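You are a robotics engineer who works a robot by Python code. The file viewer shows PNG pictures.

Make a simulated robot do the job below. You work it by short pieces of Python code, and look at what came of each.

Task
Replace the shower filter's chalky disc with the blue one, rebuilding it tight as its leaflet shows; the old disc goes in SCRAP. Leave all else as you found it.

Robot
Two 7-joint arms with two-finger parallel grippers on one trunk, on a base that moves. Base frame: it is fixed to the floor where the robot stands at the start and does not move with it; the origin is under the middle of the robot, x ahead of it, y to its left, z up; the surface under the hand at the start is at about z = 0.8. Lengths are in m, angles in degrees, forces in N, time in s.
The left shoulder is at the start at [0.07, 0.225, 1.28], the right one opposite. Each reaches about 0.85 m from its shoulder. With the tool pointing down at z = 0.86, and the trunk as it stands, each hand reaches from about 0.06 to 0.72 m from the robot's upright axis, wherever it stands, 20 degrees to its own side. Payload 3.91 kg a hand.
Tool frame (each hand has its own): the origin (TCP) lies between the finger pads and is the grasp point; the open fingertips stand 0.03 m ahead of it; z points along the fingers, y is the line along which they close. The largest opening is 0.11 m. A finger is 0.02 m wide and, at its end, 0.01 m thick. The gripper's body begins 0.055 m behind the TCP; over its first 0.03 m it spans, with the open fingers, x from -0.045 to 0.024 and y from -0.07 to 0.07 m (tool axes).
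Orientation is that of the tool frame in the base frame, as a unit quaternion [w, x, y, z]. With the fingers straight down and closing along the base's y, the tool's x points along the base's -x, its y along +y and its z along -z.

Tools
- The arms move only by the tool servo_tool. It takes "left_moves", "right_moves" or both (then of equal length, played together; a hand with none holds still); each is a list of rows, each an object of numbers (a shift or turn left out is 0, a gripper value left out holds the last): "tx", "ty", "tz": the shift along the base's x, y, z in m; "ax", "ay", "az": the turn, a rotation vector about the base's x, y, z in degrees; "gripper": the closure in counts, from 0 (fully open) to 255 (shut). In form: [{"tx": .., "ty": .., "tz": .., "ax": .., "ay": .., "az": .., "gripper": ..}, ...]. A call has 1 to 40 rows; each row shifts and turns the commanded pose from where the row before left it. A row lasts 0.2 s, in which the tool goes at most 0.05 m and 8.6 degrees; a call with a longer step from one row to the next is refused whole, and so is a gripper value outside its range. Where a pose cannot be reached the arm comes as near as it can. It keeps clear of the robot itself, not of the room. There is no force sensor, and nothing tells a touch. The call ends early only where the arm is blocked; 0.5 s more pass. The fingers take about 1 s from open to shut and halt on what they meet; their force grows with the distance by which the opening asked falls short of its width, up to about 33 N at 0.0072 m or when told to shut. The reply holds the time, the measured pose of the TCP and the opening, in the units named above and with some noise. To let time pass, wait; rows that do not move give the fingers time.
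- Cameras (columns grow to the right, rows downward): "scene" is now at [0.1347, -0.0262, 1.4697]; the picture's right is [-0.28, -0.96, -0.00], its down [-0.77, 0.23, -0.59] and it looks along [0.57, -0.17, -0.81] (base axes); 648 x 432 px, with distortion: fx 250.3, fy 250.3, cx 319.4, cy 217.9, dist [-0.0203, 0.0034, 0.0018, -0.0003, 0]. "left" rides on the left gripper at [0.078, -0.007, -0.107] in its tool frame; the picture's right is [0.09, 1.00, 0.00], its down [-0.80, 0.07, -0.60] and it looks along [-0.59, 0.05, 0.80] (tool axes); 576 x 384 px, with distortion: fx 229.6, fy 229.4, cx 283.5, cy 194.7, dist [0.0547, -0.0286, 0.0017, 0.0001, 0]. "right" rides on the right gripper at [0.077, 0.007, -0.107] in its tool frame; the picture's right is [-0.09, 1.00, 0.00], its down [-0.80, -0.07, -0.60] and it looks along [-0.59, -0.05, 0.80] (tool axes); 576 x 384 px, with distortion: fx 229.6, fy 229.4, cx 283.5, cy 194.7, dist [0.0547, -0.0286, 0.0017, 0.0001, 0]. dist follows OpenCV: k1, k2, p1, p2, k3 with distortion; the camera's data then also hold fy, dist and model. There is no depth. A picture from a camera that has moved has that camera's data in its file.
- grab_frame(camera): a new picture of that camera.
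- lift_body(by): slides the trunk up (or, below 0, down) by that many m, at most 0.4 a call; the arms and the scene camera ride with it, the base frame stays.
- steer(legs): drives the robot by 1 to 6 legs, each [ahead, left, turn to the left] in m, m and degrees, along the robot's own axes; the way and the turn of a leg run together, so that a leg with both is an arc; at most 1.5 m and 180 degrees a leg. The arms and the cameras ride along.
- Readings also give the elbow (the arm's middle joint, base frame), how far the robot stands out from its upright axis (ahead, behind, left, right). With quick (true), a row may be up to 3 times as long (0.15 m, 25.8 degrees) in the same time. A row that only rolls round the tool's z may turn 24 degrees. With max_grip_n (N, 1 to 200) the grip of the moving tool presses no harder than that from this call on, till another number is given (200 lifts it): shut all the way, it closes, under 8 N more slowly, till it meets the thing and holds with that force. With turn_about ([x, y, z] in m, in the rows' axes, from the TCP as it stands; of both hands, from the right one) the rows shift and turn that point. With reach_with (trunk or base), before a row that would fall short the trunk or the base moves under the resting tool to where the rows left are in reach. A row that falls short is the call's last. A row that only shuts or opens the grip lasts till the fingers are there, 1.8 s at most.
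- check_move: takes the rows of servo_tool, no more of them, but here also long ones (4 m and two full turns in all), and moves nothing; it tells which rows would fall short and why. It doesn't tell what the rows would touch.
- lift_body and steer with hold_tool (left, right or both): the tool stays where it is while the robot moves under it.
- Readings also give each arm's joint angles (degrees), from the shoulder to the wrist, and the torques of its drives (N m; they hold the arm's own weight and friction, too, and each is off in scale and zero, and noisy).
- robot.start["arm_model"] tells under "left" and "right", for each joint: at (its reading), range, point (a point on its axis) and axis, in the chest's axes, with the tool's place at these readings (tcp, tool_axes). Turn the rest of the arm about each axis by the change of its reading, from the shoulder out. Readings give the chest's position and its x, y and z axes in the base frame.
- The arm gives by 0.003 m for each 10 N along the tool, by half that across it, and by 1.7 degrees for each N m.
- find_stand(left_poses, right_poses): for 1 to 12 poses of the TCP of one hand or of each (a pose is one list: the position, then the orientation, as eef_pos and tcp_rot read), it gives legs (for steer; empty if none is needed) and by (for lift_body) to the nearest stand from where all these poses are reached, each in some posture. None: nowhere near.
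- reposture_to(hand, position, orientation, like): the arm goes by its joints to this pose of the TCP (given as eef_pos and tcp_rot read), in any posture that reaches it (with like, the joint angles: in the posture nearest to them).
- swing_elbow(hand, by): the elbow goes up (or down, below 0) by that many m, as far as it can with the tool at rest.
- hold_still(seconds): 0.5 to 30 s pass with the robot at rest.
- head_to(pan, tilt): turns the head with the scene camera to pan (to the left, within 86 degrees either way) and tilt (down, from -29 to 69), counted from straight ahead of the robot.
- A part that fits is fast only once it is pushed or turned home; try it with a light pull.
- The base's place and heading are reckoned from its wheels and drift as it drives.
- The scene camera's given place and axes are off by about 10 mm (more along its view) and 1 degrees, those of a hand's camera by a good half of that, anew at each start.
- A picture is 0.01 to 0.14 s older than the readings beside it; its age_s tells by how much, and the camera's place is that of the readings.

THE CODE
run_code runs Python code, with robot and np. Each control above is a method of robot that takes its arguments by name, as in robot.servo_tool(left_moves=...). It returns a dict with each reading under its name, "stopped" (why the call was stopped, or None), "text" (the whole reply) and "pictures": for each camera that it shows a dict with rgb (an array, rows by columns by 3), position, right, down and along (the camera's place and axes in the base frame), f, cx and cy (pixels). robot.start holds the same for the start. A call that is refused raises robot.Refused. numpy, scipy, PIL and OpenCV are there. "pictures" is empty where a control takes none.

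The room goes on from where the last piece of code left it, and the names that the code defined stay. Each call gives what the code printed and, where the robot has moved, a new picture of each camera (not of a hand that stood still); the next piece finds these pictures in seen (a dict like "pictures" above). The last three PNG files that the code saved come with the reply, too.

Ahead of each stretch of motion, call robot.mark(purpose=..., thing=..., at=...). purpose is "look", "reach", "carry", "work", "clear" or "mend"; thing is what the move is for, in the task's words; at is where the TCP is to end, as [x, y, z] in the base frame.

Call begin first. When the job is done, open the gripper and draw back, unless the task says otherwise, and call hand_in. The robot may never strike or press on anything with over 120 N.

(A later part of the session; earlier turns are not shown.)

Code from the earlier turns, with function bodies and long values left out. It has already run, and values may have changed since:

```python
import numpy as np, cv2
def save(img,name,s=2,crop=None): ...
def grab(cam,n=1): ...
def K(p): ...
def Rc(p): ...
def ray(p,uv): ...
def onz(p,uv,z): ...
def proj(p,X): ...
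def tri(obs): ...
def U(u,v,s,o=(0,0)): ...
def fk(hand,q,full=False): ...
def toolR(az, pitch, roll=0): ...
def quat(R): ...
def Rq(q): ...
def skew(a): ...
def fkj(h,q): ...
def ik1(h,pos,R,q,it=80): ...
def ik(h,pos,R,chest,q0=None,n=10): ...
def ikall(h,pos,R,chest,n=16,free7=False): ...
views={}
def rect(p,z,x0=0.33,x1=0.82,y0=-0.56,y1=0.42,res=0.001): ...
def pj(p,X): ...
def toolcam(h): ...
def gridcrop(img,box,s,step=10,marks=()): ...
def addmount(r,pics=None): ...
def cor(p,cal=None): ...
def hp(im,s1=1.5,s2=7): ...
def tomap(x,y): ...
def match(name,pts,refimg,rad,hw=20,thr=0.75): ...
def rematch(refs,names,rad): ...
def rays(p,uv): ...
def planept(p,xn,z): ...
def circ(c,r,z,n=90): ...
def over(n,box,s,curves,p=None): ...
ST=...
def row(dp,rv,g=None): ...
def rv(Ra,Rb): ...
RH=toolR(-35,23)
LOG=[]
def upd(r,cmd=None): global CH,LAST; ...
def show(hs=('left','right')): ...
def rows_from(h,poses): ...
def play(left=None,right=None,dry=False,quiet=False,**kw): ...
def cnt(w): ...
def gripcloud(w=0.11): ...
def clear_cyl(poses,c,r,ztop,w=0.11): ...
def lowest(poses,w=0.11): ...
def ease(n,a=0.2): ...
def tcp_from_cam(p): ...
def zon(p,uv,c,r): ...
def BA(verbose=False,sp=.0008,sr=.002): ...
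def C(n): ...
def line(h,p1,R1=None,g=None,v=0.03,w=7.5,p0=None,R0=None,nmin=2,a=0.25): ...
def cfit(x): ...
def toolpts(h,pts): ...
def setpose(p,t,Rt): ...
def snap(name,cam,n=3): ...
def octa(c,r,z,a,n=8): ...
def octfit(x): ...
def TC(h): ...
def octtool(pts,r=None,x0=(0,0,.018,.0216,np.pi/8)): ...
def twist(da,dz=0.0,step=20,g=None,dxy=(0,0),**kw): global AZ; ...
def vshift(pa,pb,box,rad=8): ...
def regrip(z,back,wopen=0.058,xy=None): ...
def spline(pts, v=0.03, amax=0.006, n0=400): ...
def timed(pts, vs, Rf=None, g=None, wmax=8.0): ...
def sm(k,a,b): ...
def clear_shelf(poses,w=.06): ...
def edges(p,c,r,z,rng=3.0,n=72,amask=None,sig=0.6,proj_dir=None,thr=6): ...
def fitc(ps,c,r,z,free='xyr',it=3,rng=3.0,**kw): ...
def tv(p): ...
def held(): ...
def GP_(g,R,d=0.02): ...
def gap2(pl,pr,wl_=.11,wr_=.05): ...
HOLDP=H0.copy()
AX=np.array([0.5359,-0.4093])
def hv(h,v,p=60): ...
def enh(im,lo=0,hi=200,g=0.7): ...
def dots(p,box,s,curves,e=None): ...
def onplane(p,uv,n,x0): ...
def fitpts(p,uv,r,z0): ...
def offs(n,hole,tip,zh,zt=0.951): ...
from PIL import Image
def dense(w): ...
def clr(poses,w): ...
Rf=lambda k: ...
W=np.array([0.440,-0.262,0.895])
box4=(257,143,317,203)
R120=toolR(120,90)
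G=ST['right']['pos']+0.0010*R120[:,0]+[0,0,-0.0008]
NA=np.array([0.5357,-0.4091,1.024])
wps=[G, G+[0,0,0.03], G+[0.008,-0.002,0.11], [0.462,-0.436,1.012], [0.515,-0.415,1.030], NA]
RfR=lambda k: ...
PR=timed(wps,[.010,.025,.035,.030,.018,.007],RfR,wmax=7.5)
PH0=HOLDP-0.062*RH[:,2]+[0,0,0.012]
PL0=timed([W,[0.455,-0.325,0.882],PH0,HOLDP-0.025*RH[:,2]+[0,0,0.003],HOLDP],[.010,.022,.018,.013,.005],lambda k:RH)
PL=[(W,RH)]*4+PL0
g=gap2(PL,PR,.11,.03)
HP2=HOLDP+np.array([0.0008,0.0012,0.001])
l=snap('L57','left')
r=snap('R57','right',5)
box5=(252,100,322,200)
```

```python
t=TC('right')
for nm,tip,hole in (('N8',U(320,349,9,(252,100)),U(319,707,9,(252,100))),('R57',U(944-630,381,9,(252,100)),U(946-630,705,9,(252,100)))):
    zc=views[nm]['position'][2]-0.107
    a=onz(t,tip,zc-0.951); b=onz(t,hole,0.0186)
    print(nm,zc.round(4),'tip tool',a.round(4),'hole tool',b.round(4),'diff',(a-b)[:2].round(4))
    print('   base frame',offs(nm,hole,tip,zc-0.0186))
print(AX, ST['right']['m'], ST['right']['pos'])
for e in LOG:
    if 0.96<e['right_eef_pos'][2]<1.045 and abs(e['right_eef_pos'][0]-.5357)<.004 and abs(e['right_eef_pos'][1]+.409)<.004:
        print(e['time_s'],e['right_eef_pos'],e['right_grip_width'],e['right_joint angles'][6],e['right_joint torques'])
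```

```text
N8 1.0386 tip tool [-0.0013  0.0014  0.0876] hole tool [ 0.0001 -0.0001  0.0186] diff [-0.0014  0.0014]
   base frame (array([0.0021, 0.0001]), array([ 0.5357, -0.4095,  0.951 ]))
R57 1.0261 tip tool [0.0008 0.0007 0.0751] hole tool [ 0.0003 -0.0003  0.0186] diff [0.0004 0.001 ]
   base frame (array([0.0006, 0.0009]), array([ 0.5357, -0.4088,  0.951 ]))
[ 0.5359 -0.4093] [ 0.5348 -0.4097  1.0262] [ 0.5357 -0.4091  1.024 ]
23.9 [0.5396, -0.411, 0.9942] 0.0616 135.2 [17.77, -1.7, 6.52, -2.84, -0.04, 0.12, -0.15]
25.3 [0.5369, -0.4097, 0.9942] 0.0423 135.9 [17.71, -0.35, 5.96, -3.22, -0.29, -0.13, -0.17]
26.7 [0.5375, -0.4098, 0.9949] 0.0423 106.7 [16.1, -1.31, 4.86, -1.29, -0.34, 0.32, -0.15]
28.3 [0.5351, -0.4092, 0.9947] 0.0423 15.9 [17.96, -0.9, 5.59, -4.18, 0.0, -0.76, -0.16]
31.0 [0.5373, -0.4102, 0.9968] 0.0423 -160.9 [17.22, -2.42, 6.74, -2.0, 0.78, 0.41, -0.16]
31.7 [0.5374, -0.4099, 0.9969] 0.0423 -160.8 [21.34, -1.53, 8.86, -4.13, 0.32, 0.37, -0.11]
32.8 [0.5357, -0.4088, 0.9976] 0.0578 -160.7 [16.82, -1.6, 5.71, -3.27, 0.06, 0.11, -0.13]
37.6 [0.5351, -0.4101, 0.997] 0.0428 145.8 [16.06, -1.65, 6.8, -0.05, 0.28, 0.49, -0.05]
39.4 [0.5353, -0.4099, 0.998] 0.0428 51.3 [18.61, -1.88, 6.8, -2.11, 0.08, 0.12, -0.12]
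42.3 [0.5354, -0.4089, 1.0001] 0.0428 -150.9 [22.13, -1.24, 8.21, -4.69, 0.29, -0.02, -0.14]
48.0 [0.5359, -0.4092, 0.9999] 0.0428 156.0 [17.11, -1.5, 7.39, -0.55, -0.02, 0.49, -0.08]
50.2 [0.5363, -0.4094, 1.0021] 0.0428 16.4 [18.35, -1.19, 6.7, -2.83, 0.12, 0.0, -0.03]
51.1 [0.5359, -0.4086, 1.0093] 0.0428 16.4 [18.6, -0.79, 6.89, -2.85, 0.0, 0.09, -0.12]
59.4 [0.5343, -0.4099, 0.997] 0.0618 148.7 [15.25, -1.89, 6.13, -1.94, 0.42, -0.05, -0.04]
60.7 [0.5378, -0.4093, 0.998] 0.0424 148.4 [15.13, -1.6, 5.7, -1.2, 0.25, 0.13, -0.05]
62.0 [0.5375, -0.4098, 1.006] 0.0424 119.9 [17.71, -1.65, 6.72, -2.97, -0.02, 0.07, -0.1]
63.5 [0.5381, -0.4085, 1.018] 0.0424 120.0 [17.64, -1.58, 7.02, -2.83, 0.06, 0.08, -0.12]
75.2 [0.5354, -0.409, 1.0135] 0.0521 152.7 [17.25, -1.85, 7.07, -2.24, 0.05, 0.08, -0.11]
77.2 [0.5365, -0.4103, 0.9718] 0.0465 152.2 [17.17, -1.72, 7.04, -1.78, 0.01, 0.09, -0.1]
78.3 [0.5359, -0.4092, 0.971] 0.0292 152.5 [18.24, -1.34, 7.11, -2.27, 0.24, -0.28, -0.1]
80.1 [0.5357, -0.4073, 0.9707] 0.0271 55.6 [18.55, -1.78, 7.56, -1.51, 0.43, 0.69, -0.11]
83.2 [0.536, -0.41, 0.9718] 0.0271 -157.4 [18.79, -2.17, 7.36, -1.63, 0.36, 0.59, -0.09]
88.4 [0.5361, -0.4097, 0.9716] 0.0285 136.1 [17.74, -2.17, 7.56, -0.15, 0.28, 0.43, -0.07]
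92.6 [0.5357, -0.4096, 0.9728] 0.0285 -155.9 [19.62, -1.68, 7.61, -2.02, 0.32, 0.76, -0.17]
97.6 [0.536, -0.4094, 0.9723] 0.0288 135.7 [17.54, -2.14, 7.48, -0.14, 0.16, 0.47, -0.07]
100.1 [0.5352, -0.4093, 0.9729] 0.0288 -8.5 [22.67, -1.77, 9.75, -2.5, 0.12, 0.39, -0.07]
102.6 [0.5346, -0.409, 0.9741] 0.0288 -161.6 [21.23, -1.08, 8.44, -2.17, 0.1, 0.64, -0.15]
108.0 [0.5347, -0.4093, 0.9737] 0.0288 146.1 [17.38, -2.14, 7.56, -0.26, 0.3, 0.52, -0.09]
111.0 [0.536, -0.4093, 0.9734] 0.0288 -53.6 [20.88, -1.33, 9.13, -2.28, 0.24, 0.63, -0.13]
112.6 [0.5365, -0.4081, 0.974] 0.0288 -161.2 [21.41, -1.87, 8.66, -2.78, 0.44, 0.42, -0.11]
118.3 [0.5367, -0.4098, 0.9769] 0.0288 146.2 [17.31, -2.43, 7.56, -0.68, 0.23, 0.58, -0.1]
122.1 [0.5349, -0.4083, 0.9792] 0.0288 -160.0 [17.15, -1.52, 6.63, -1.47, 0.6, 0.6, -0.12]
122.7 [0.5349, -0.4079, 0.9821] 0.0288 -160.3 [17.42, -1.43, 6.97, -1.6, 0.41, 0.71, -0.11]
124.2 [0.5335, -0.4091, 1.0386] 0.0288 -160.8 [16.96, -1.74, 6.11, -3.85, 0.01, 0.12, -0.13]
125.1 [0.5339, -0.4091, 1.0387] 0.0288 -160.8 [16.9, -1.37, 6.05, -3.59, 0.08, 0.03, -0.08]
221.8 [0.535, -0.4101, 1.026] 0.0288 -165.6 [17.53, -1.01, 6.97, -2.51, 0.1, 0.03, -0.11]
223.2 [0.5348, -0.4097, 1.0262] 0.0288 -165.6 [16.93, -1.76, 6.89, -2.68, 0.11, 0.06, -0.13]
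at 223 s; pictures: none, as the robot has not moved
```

```python
AZ=140.0; R140=toolR(140,90)
N2=np.array([0.5359,-0.4085,0.9885])
robot.mark(purpose='carry',thing='brass nut',at=[0.5359,-0.4085,0.976])
play(right=line('right',N2,v=0.010))
r=snap('R58','right',5)
box6=(237,105,337,205)
Image.fromarray(np.hstack([gridcrop(views[n]['rgb'],box6,7) for n in ('R57','R58')])).save('a.png')
```

```text
right t 224.5 pos [ 0.5352 -0.4091  0.9912] err mm [-0.7 -0.6  2.7] rot err [-0.04 -0.11 -0.24] w 0.0288 
    q [ 108.   27. -121.   92.  -67.   15. -166.] tau [17.98 -1.07  6.92 -1.83  0.16 -0.03 -0.08]
at 225 s; pictures: scene, right, a.png
```

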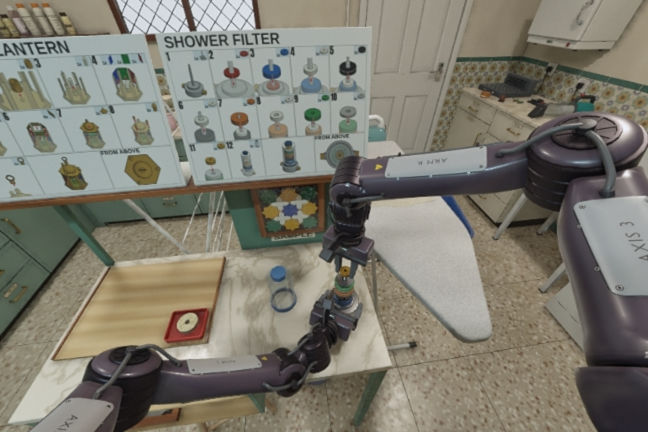

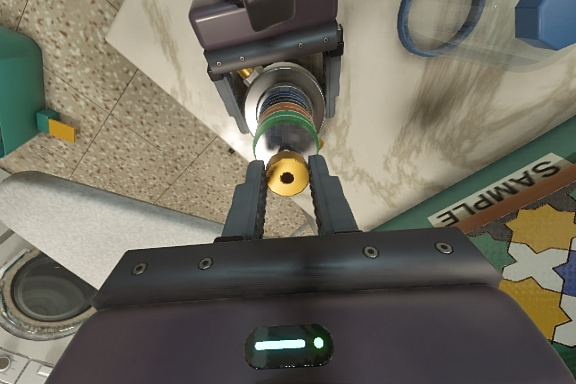

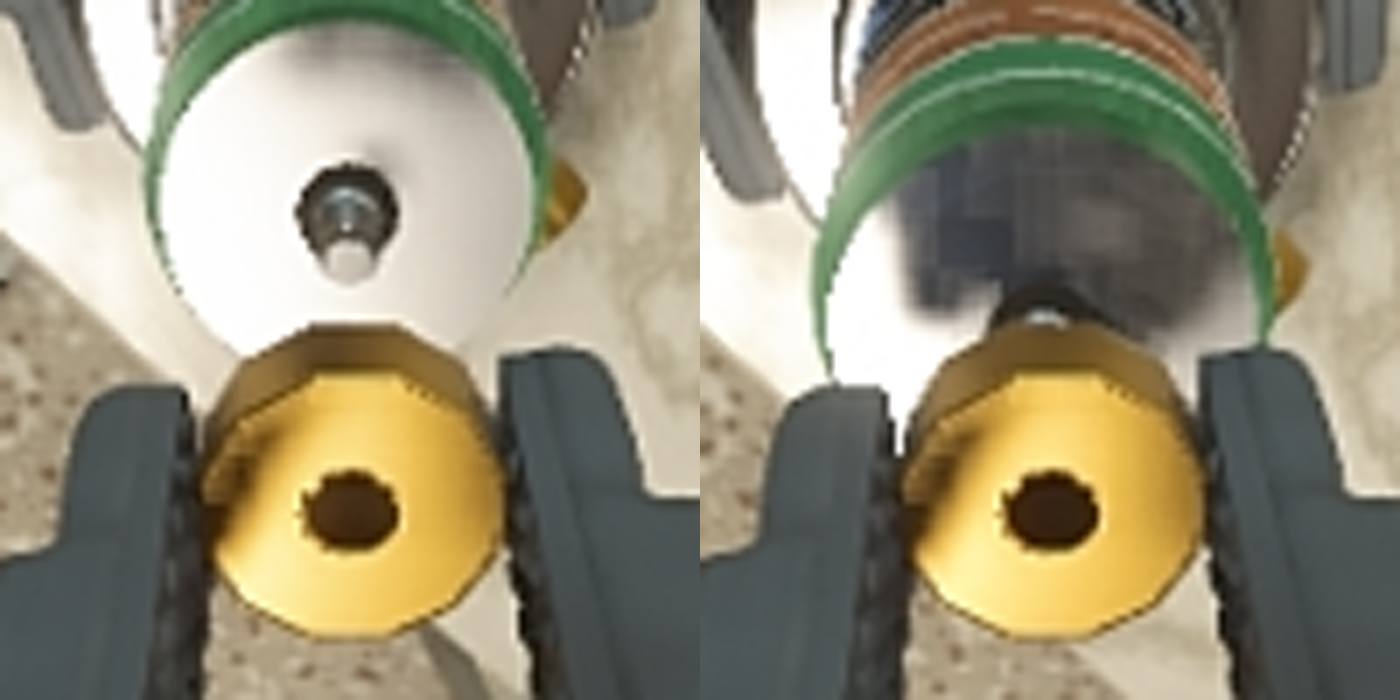

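```python
res={}
for n in ('R57','R58'):
    p=C(n)
    # green disc lower front edge (green->orange), and plate top rim
    x,e,k=fitc([p],AX,0.0235,0.935,free='xy',amask=(50,230),rng=3); print(n,'plate',x.round(4),e,k)
    res[n]=x
    zc=p['position'][2]-0.1079
    print('   nut hole at',onz(p,U(946-630,705,9,(252,100)),zc-0.0186).round(4))
Image.fromarray(np.hstack([over(n,box6,7,[circ(res[n][:2],res[n][2],res[n][3]),circ([.5357,-.4088],.0035,.951,20),circ(res[n][:2],.0066,.935,30)]) for n in ('R57','R58')])).save('a.png')
```

```text
R57 plate [ 0.5356 -0.409   0.0235  0.935 ] 0.11 72
   nut hole at [ 0.5352 -0.4098  1.0073]
R58 plate [ 0.5353 -0.4096  0.0235  0.935 ] 0.2 66
   nut hole at [ 0.5352 -0.4093  0.9726]
at 225 s; pictures: a.png
```

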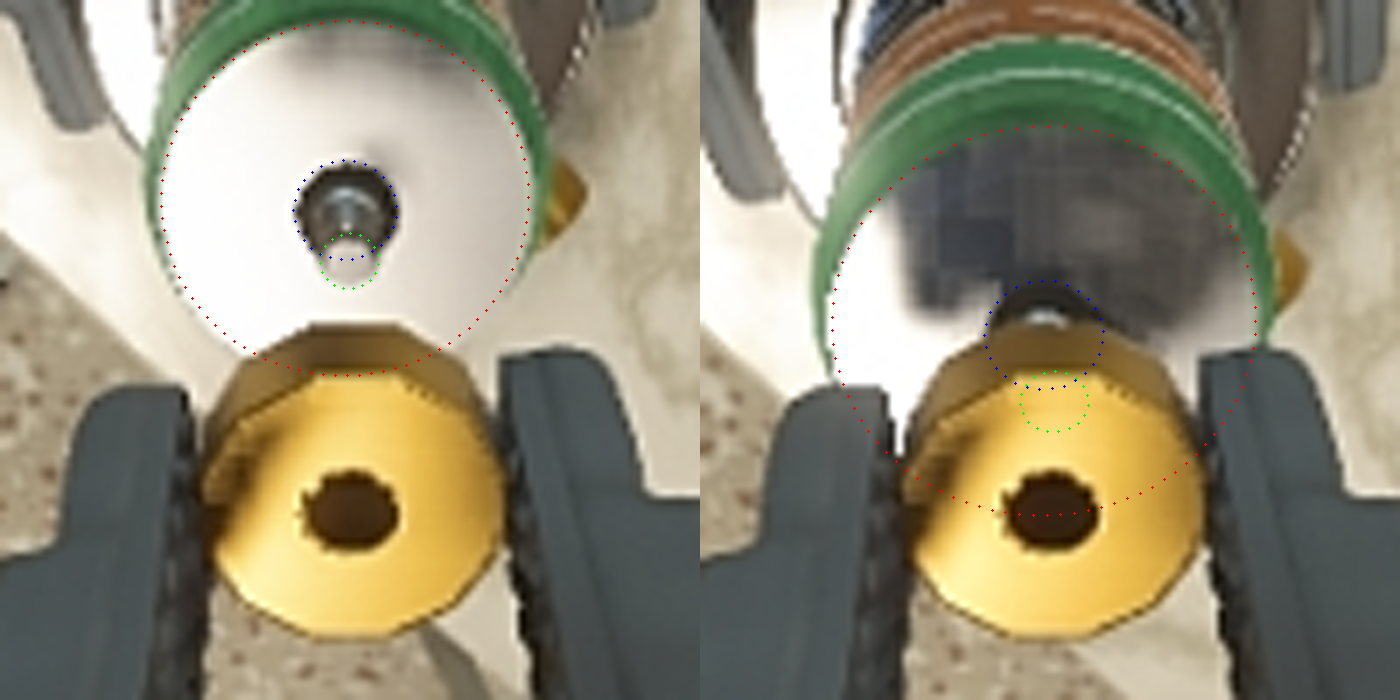

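```python
N3=np.array([0.5360,-0.4085,0.9742])
play(right=line('right',N3,v=0.004))
r=snap('R59','right',4)
Image.fromarray(np.hstack([gridcrop(views[n]['rgb'],box6,5) for n in ('N1','N7','R59')])).save('a.png')
print(views['N7']['position'],r['position'])
```

```text
right t 225.7 pos [ 0.536  -0.4092  0.977 ] err mm [ 0.  -0.7  2.8] rot err [-0.29 -0.14 -0.35] w 0.0288 
    q [ 107.   26. -122.   92.  -66.   14. -166.] tau [14.75 -1.86  6.32 -0.99  0.8   0.5  -0.15]
[ 0.48   -0.3534  1.0889] [ 0.481  -0.3533  1.084 ]
at 226 s; pictures: scene, right, a.png
```

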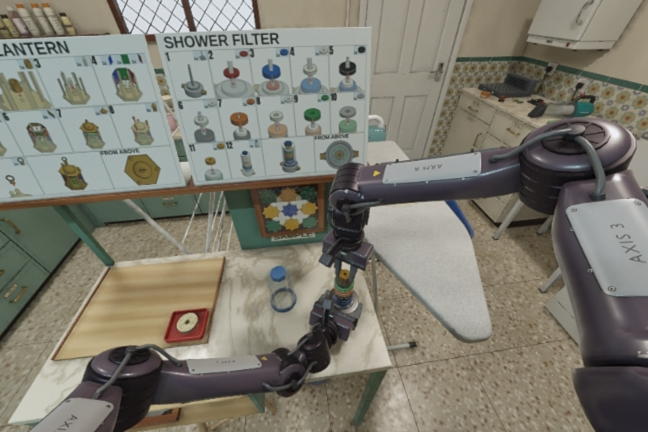

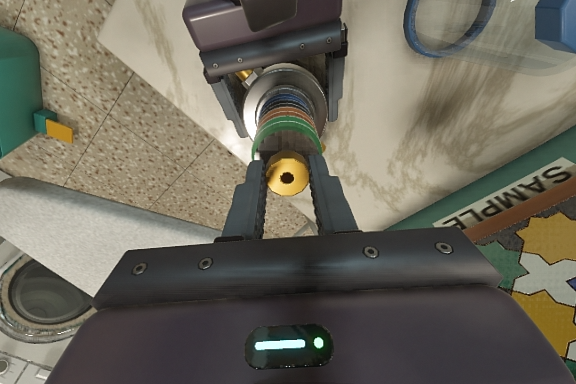

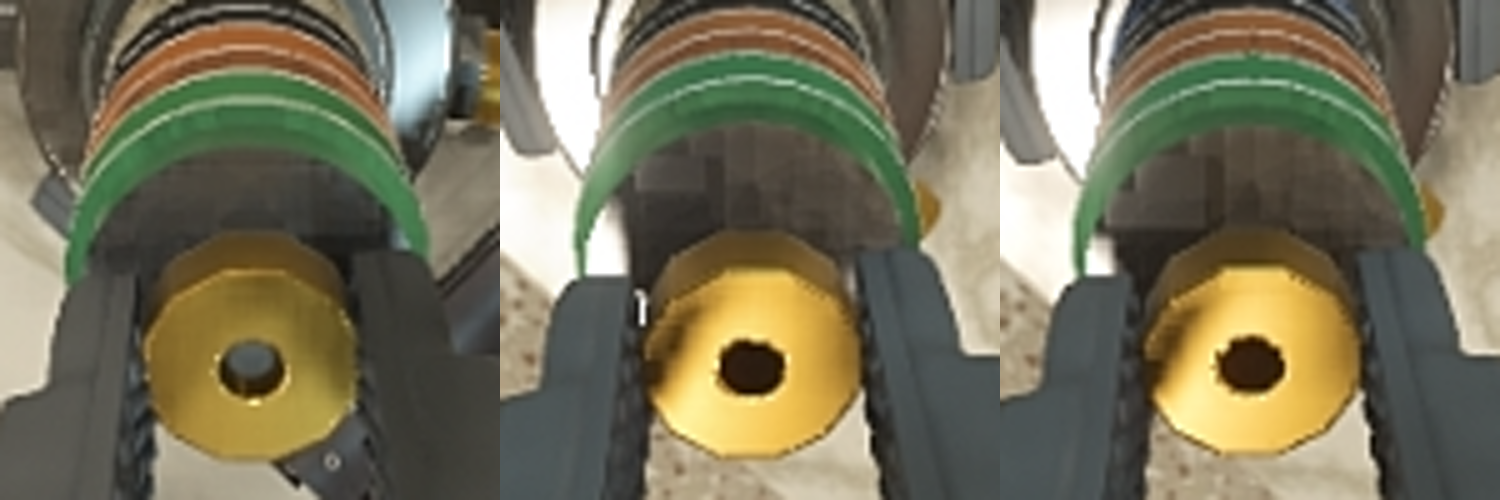

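```python
robot.mark(purpose='work',thing='brass nut (screw it down)',at=[0.5358,-0.4089,0.971])
play(right=twist(-315,-0.0012,step=21))
r=snap('R60','right',4); l=snap('L60','left')
Image.fromarray(np.hstack([gridcrop(views[n]['rgb'],box6,5) for n in ('N0','R59','R60')])).save('a.png')
print(vshift(views['L57'],l,(225,20,380,230)), vshift(views['L57'],l,(20,10,200,100)))
```

```text
right t 229.9 pos [ 0.5346 -0.4082  0.9752] err mm [-1.4  0.3  2.2] rot err [-0.34 -0.13 -0.07] w 0.0286 
    q [ 100.   29. -112.   90.  -73.    9.  146.] tau [15.21 -1.84  7.28  0.    0.79  0.27 -0.04]
(np.float64(0.0), np.float64(-0.5), 1.0) (np.float64(0.0), np.float64(0.5), 1.0)
at 230 s; pictures: scene, right, a.png
```

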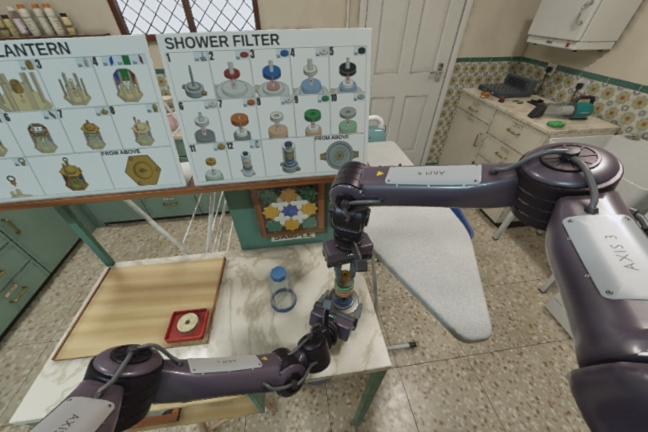

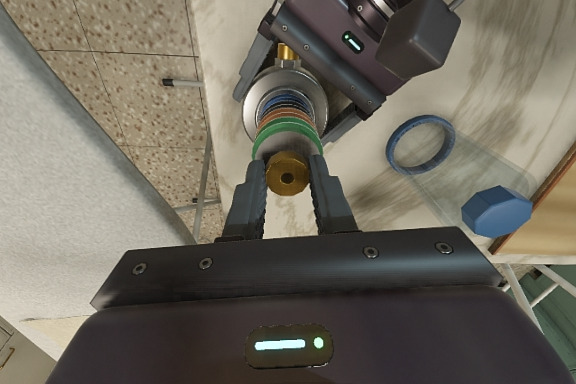

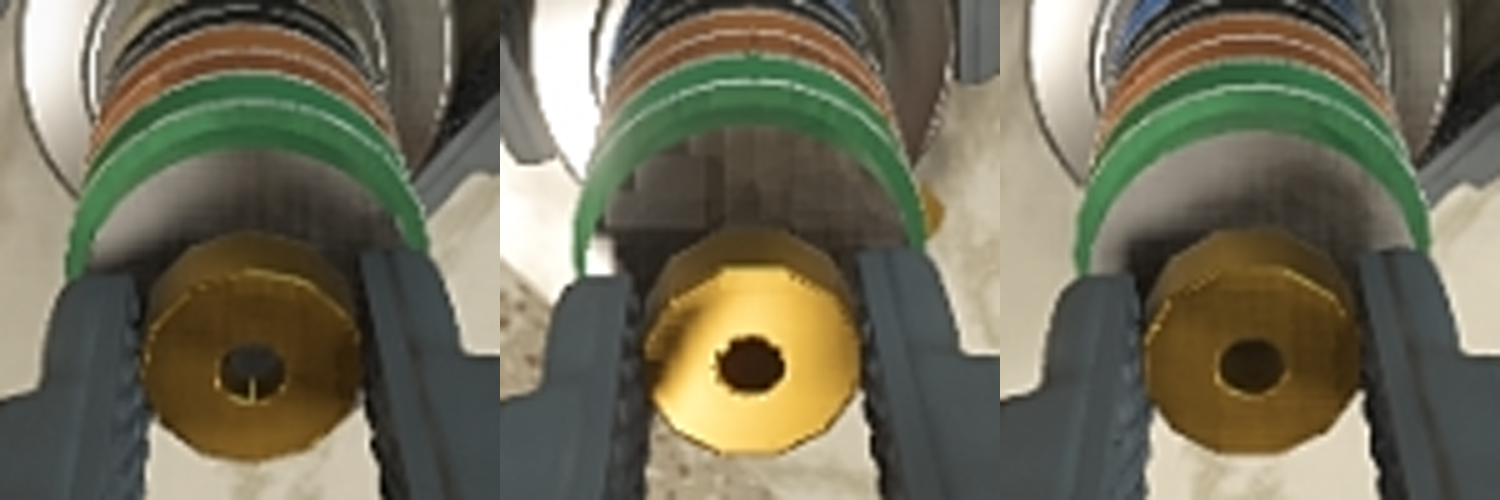

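```python
play(right=regrip(0.9738,300,0.042,xy=(0.5359,-0.4089)))
r0=snap('R61','right',3)
play(right=twist(-315,-0.0015,step=21))
r=snap('R62','right',4); l=snap('L62','left')
Image.fromarray(np.hstack([gridcrop(views[n]['rgb'],box6,5) for n in ('N0','R61','R62')])).save('a.png')
print(AZ,vshift(views['L57'],l,(225,20,380,230)), vshift(views['L57'],l,(20,10,200,100)))
```

```text
right t 235.2 pos [ 0.5351 -0.4084  0.9756] err mm [-0.8  0.5  1.8] rot err [ 0.16  0.31 -0.18] w 0.0271 
    q [ 112.   23. -131.   93.  -58.   19. -147.] tau [18.05 -1.76  6.77 -3.4   0.51 -0.14 -0.1 ]
right t 239.4 pos [ 0.5353 -0.4091  0.9739] err mm [-0.6 -0.2  1.6] rot err [-0.21  0.25 -0.21] w 0.0271 
    q [  98.   29. -109.   89.  -75.    7.  160.] tau [17.   -2.7   8.19 -0.86  0.98  0.2  -0.04]
-190.0 (np.float64(0.0), np.float64(-0.5), 1.0) (np.float64(0.17), np.float64(0.33), 1.0)
at 239 s; pictures: scene, right, a.png
```

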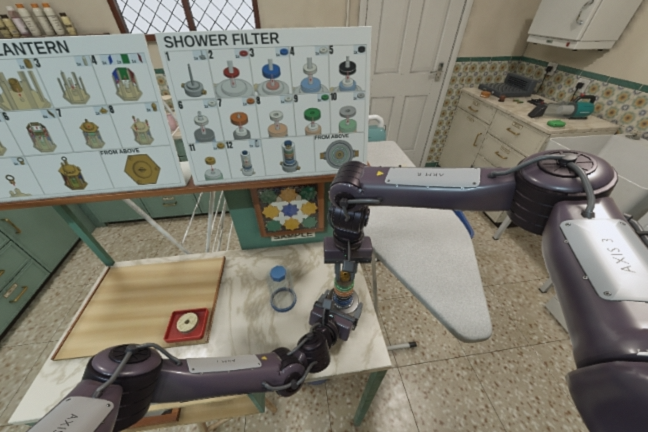

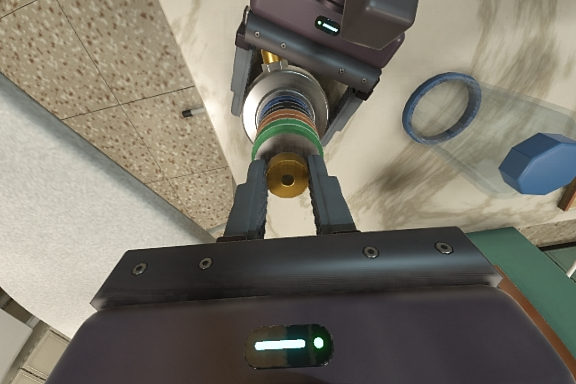

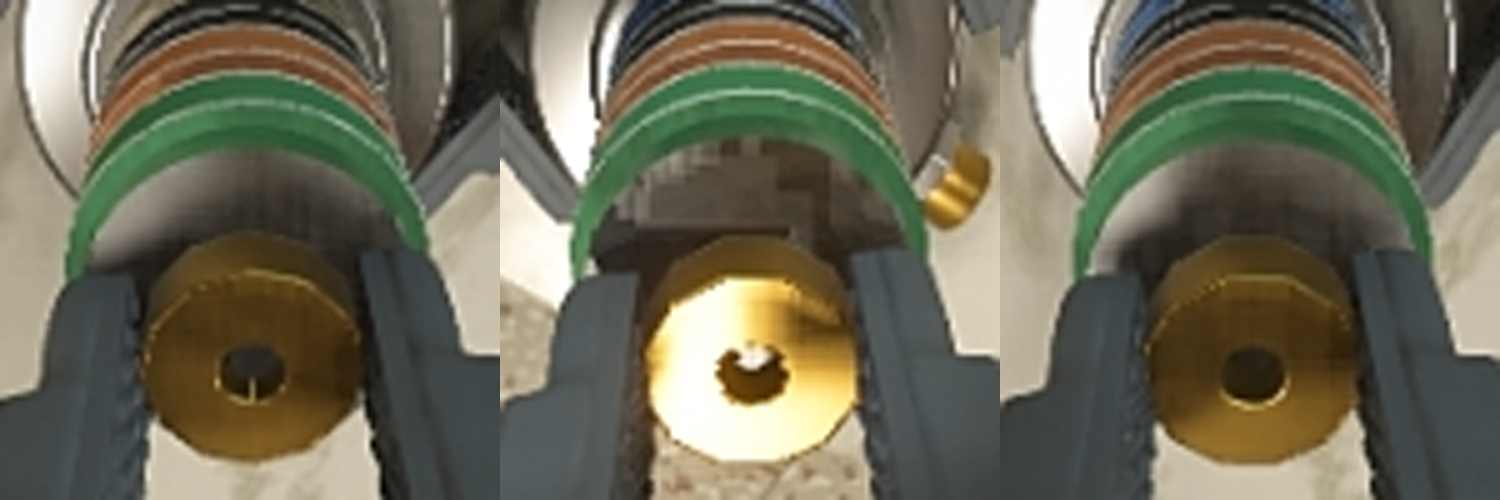

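```python
play(right=regrip(0.9728,330,0.042))
r0=snap('R63','right',3)
play(right=twist(-330,-0.0014,step=21))
r=snap('R64','right',4); l=snap('L64','left')
Image.fromarray(np.hstack([gridcrop(views[n]['rgb'],box6,5) for n in ('N0','R63','R64')])).save('a.png')
print(AZ,vshift(views['L57'],l,(225,20,380,230)), vshift(views['L57'],l,(20,10,200,100)))
```

```text
right t 245.0 pos [ 0.534  -0.4076  0.9743] err mm [-1.9  1.3  1.5] rot err [-0.03  0.25 -0.35] w 0.029 
    q [ 113.   23. -131.   93.  -57.   19. -161.] tau [17.75 -0.99  6.1  -2.93  0.05 -0.04 -0.06]
right t 249.4 pos [ 0.5346 -0.4091  0.9715] err mm [-1.3 -0.2  0.1] rot err [-0.21  0.25 -0.1 ] w 0.0289 
    q [  99.   29. -111.   90.  -74.    8.  160.] tau [18.39 -0.83  7.7  -1.56  0.43 -0.54 -0.04]
-190.0 (np.float64(0.0), np.float64(-0.5), 1.0) (np.float64(-0.17), np.float64(0.5), 1.0)
at 249 s; pictures: scene, a.png
```

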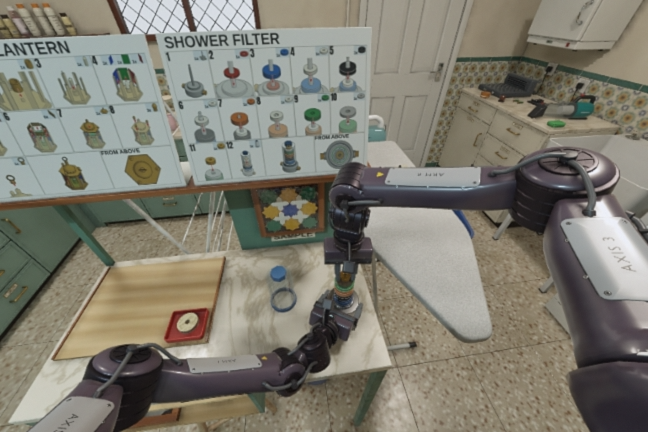

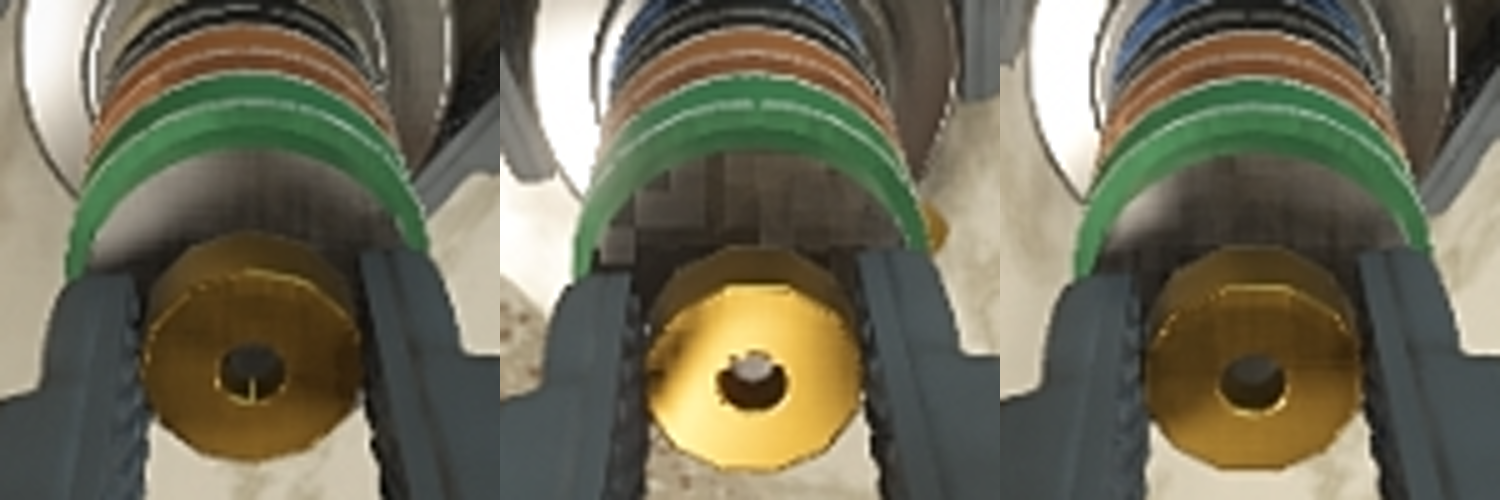

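```python
play(right=regrip(0.9722,330,0.042,xy=(0.5367,-0.4095)))
r0=snap('R65','right',3)
play(right=twist(-240,-0.0010,step=21))
r=snap('R66','right',4); l=snap('L66','left')
Image.fromarray(np.hstack([gridcrop(views[n]['rgb'],box4,8) for n in ('N1','R65','R66')])).save('a.png')
print(AZ,vshift(views['L57'],l,(225,20,380,230)), vshift(views['L57'],l,(20,10,200,100))); show(['left'])
```

```text
right t 255.2 pos [ 0.5347 -0.4094  0.9731] err mm [-2.   0.1  0.9] rot err [-0.07  0.15 -0.24] w 0.0286 
    q [ 114.   22. -133.   93.  -55.   20. -160.] tau [18.25 -1.44  6.88 -3.53  0.75 -0.21 -0.09]
right t 258.6 pos [ 0.5349 -0.4107  0.9733] err mm [-1.8 -1.2  2.1] rot err [-0.09 -0.07 -0.39] w 0.0286 
    q [ 102.   28. -115.   90.  -70.   10.   72.] tau [17.09 -2.19  7.29 -0.68  0.68  0.2  -0.02]
-100.0 (np.float64(0.33), np.float64(-1.33), 0.97) (np.float64(-0.17), np.float64(0.5), 1.0)
left t 258.6 pos [ 0.5263 -0.4028  0.8264] err mm [ 1.1 -2.2 -1. ] rot err [ 0.01 -0.42 -0.22] w 0.0946 
    q [  50.   10. -114.   75.   32.  -33. -113.] tau [11.68 -3.83  4.23  4.5   0.84  0.19  0.03]
at 259 s; pictures: scene, right, a.png
```

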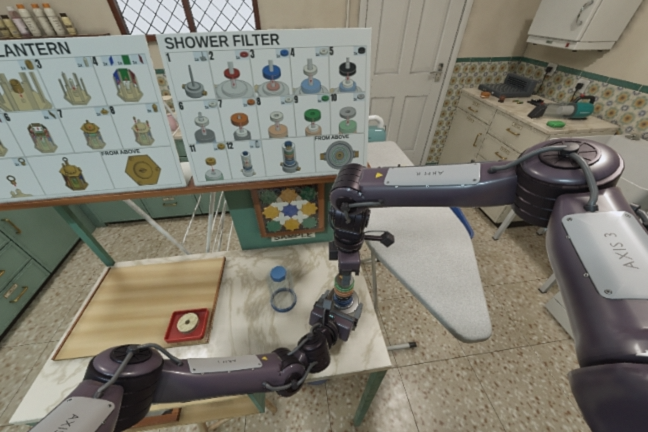

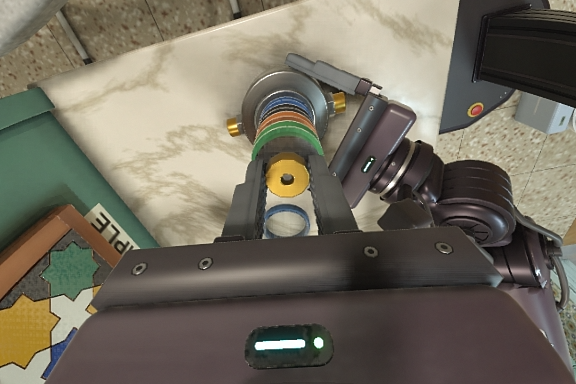

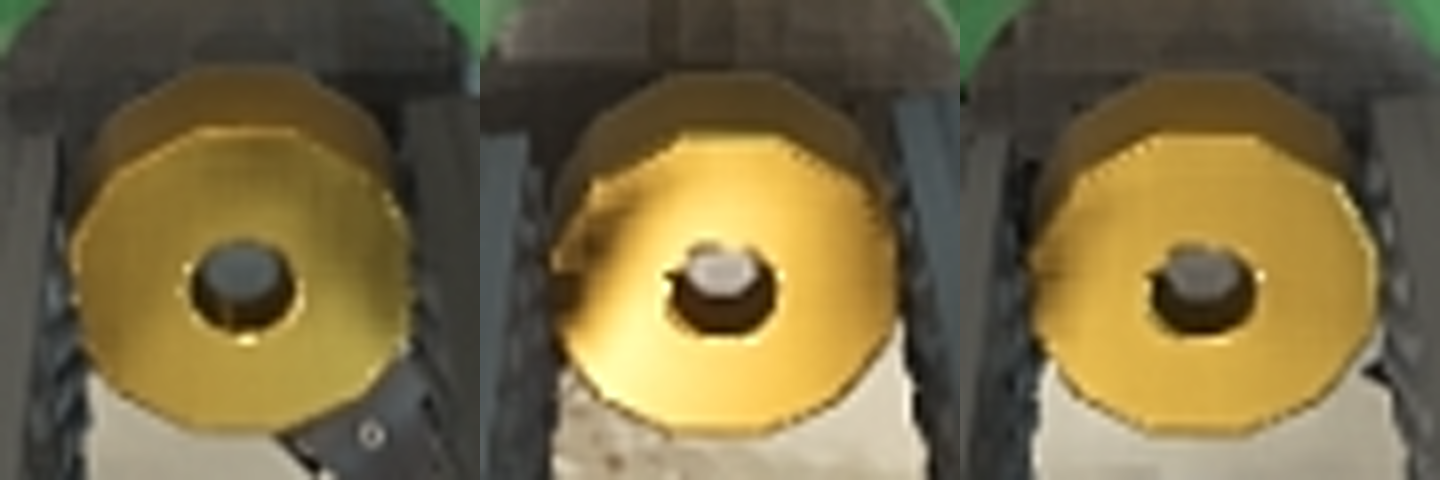

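```python
play(right=twist(-90,-0.0003,step=18,dxy=(0,0)))
r=snap('R67','right',4)
Image.fromarray(np.hstack([gridcrop(views[n]['rgb'],box4,8) for n in ('N0','R66','R67')])).save('a.png')
print(AZ); show(['left'])
```

```text
right t 260.4 pos [ 0.5348 -0.4089  0.9719] err mm [-1.9  0.6  1. ] rot err [-0.08  0.35 -0.21] w 0.0286 
    q [  99.   29. -110.   89.  -74.    8.  160.] tau [17.85 -1.97  8.43 -1.65  1.15 -0.38 -0.04]
-190.0
left t 260.4 pos [ 0.5263 -0.4028  0.8264] err mm [ 1.1 -2.2 -1. ] rot err [ 0.01 -0.42 -0.22] w 0.0946 
    q [  50.   11. -113.   76.   32.  -34. -113.] tau [12.34 -3.6   4.4   3.35  1.27  0.33  0.  ]
at 260 s; pictures: scene, right, a.png
```

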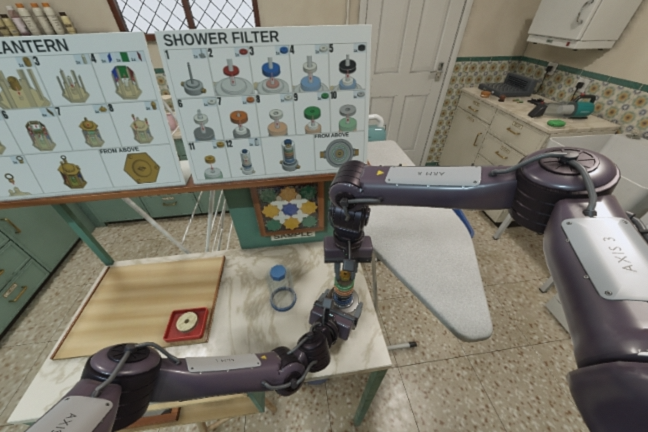

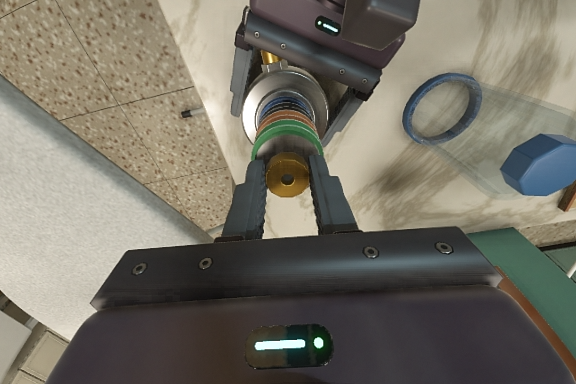

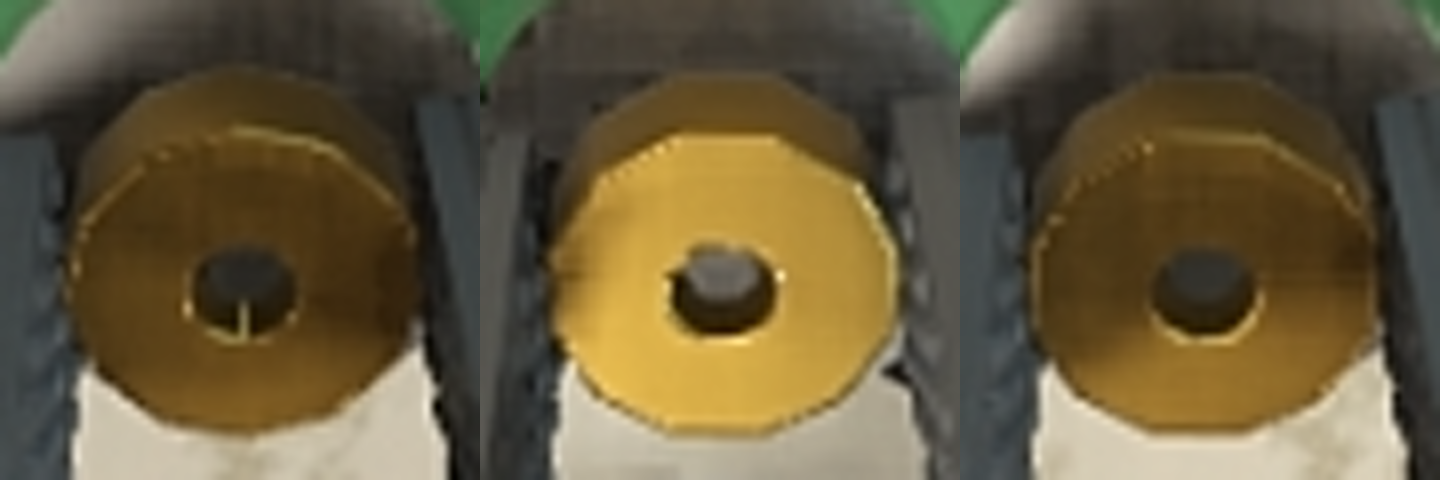

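```python
play(right=regrip(0.9714,330,0.042,xy=(0.5370,-0.4095)))
r0=snap('R68','right',3)
play(right=twist(-150,-0.0006,step=16))
r=snap('R69','right',4)
Image.fromarray(np.hstack([gridcrop(views[n]['rgb'],box4,8) for n in ('N1','R68','R69')])).save('a.png')
print(AZ); show(['left'])
```

```text
right t 266.3 pos [ 0.5353 -0.4091  0.9717] err mm [-1.7  0.4  0.3] rot err [-0.   -0.   -0.13] w 0.0268 
    q [ 113.   22. -132.   93.  -56.   20. -161.] tau [17.5  -1.51  6.55 -3.32  0.8  -0.34 -0.1 ]
right t 269.3 pos [ 0.5345 -0.4093  0.9726] err mm [-2.5  0.2  1.8] rot err [ 0.22 -0.13 -0.33] w 0.0268 
    q [ 102.   28. -114.   90.  -71.   10.  -19.] tau [16.85 -2.2   7.53 -1.75  0.71 -0.16 -0.03]
-10.0
left t 269.3 pos [ 0.5263 -0.4028  0.8264] err mm [ 1.1 -2.2 -1. ] rot err [ 0.01 -0.42 -0.22] w 0.0946 
    q [  50.   11. -114.   76.   32.  -34. -113.] tau [11.65 -3.53  4.7   3.67  0.82  0.28  0.18]
at 269 s; pictures: scene, right, a.png
```

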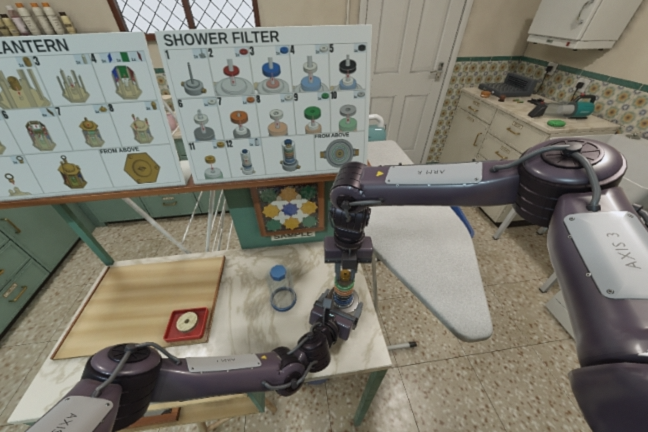

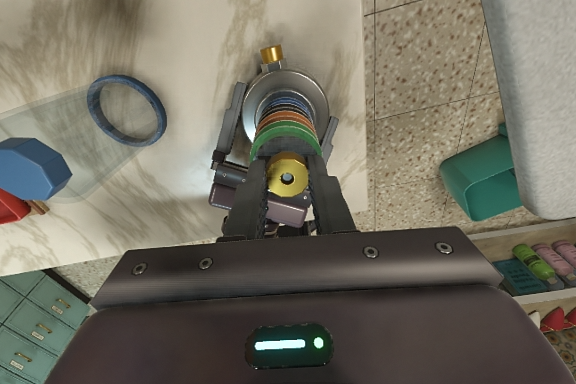

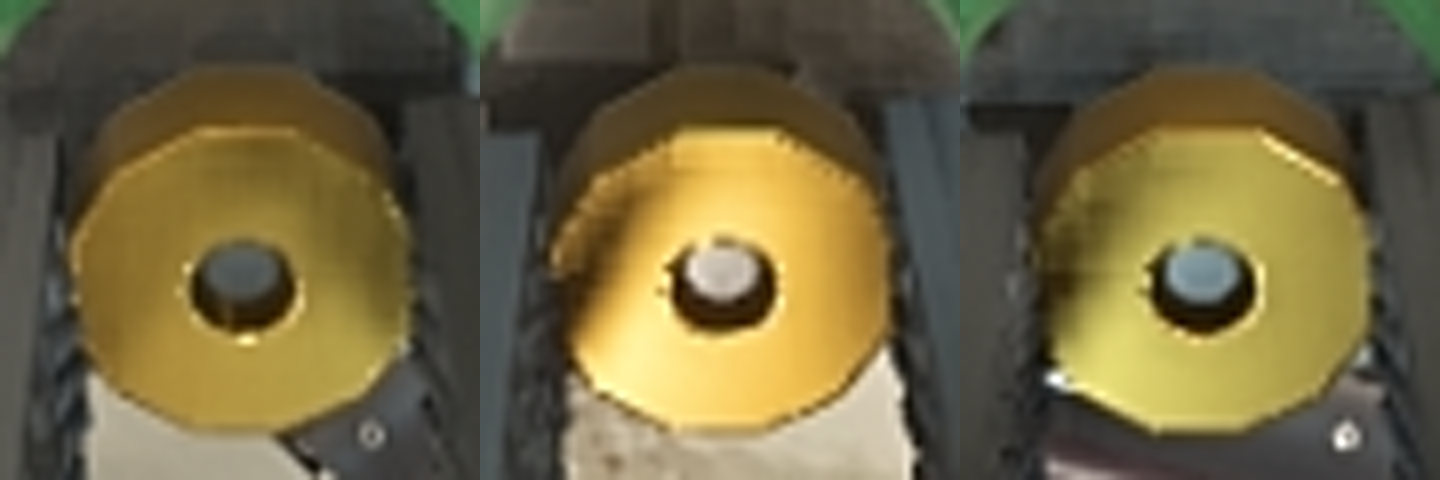

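```python
play(right=twist(-40,-0.0002,step=10))
r=snap('R70','right',4); l=snap('L70','left')
Image.fromarray(np.hstack([gridcrop(views[n]['rgb'],box4,8) for n in ('N1','R69','R70')])).save('a.png')
print(AZ); show(['left'])
```

```text
right t 270.7 pos [ 0.5346 -0.4092  0.9725] err mm [-2.4  0.3  1.9] rot err [-0.05 -0.1  -0.31] w 0.0268 
    q [ 102.   28. -116.   90.  -70.   10.   22.] tau [19.16 -2.67  8.61 -1.74  1.27 -0.17 -0.01]
-50.0
left t 270.7 pos [ 0.5263 -0.4028  0.8264] err mm [ 1.1 -2.2 -1. ] rot err [ 0.09 -0.28 -0.06] w 0.0946 
    q [  50.   11. -114.   75.   32.  -33. -113.] tau [12.16 -3.68  4.32  4.54  0.8   0.33 -0.08]
at 271 s; pictures: scene, right, a.png
```

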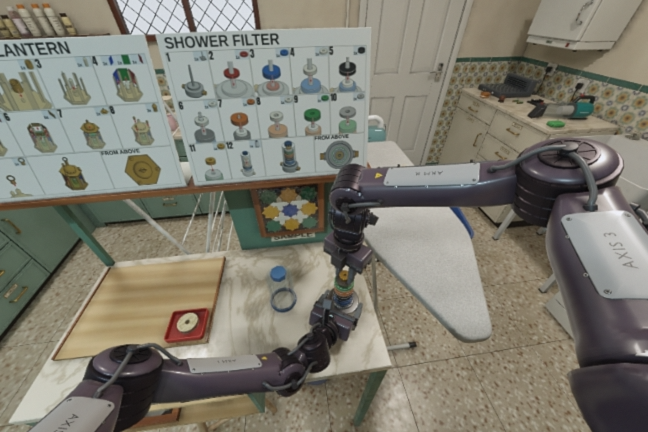

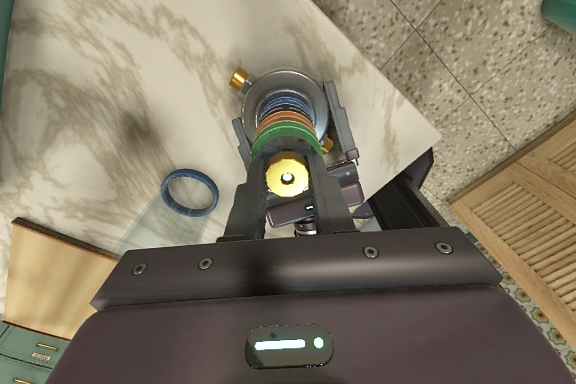

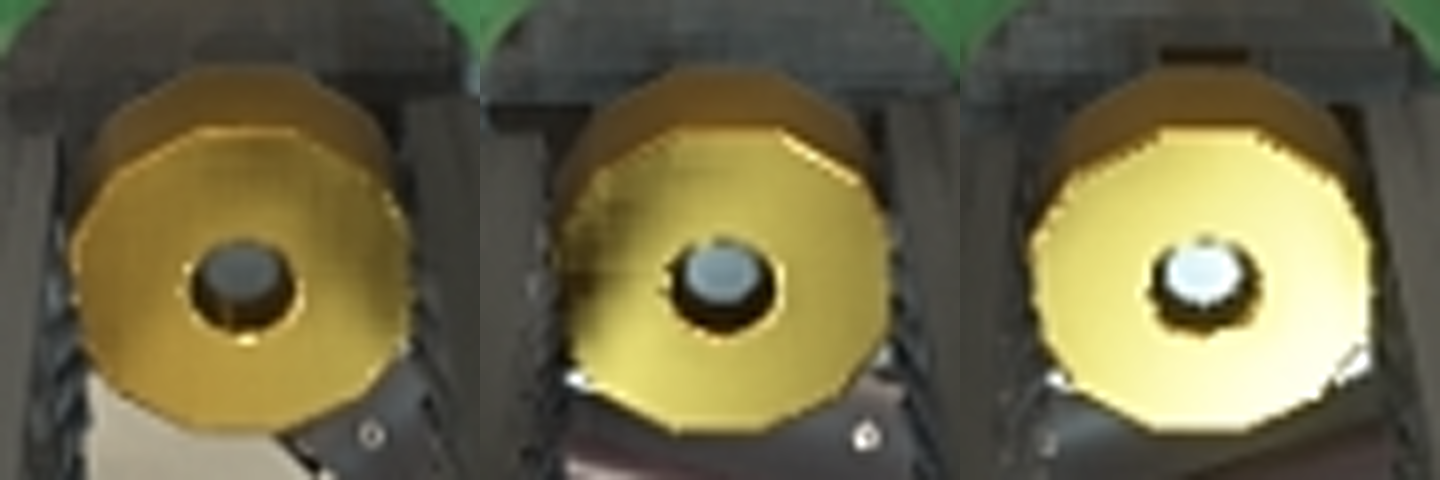

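```python
play(right=twist(-40,-0.0002,step=10))
r=snap('R71','right',4); l=snap('L71','left')
Image.fromarray(np.hstack([gridcrop(views[n]['rgb'],box4,8) for n in ('N1','R70','R71')])).save('a.png')
print(AZ); show(['left'])
```

```text
right t 272.1 pos [ 0.5346 -0.4092  0.9724] err mm [-2.4  0.3  2. ] rot err [-0.08 -0.08 -0.49] w 0.0268 
    q [ 100.   29. -113.   90.  -72.    9.   61.] tau [18.33 -1.25  8.36 -2.16  0.74 -0.35 -0.05]
-90.0
left t 272.1 pos [ 0.5263 -0.4028  0.8264] err mm [ 1.1 -2.2 -1. ] rot err [ 0.01 -0.42 -0.22] w 0.0946 
    q [  50.   10. -114.   74.   33.  -33. -113.] tau [11.99 -4.23  4.86  3.83  0.89  0.2  -0.03]
at 272 s; pictures: scene, right, a.png
```

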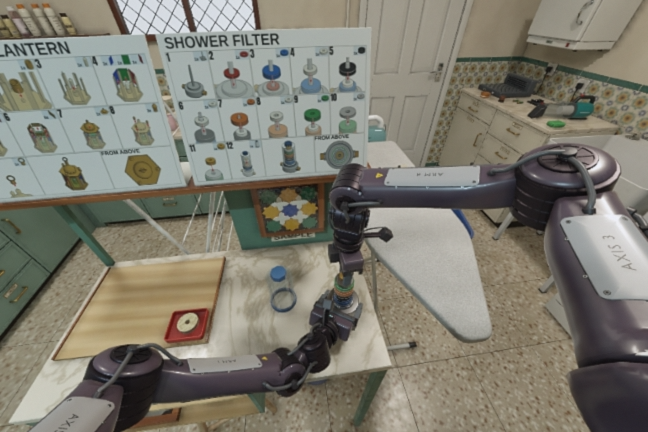

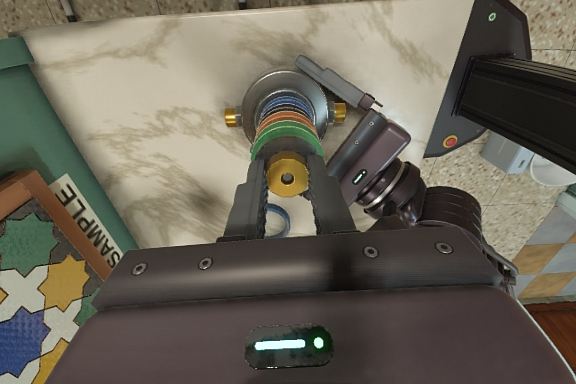

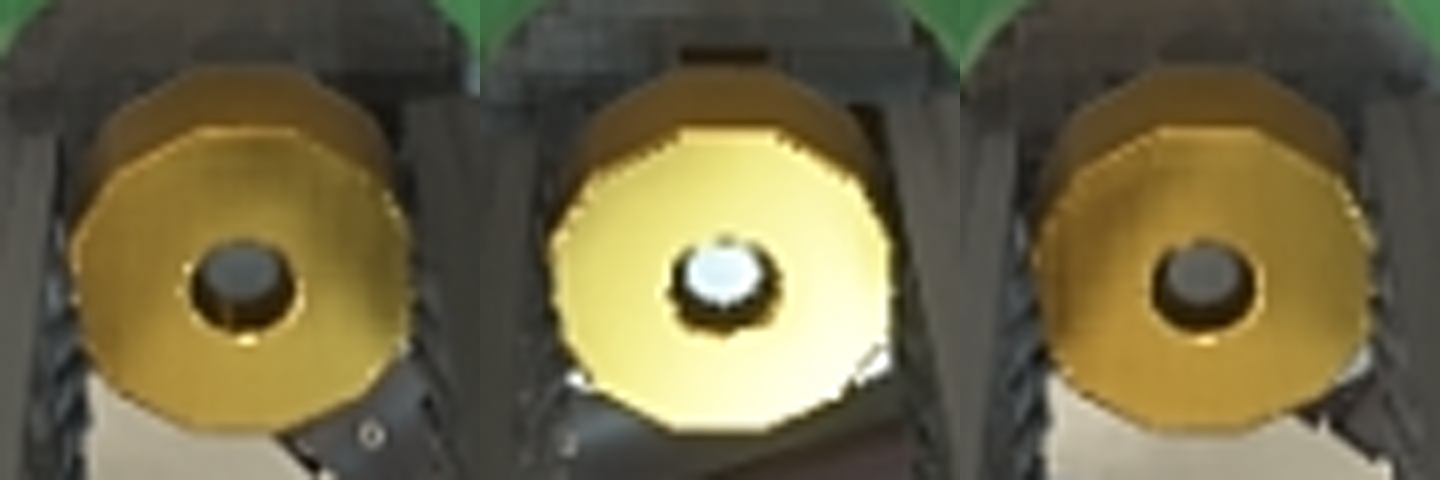

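```python
play(right=twist(-45,-0.0002,step=11))
r=snap('R72','right',4); l=snap('L72','left')
Image.fromarray(np.hstack([gridcrop(views[n]['rgb'],box4,8) for n in ('N1','R71','R72')])).save('a.png')
print(AZ); show(['left'])
```

```text
right t 273.6 pos [ 0.5347 -0.4092  0.9722] err mm [-2.3  0.3  2. ] rot err [-0.11 -0.04 -0.33] w 0.0268 
    q [ 102.   28. -114.   90.  -71.   10.  106.] tau [17.85 -2.28  8.47 -1.55  0.66 -0.01 -0.02]
-135.0
left t 273.6 pos [ 0.5263 -0.4028  0.8264] err mm [ 1.1 -2.2 -1. ] rot err [ 0.01 -0.42 -0.22] w 0.0946 
    q [  50.   11. -114.   76.   32.  -34. -113.] tau [11.75 -3.84  4.61  3.37  0.91  0.32  0.04]
at 274 s; pictures: scene, right, a.png
```

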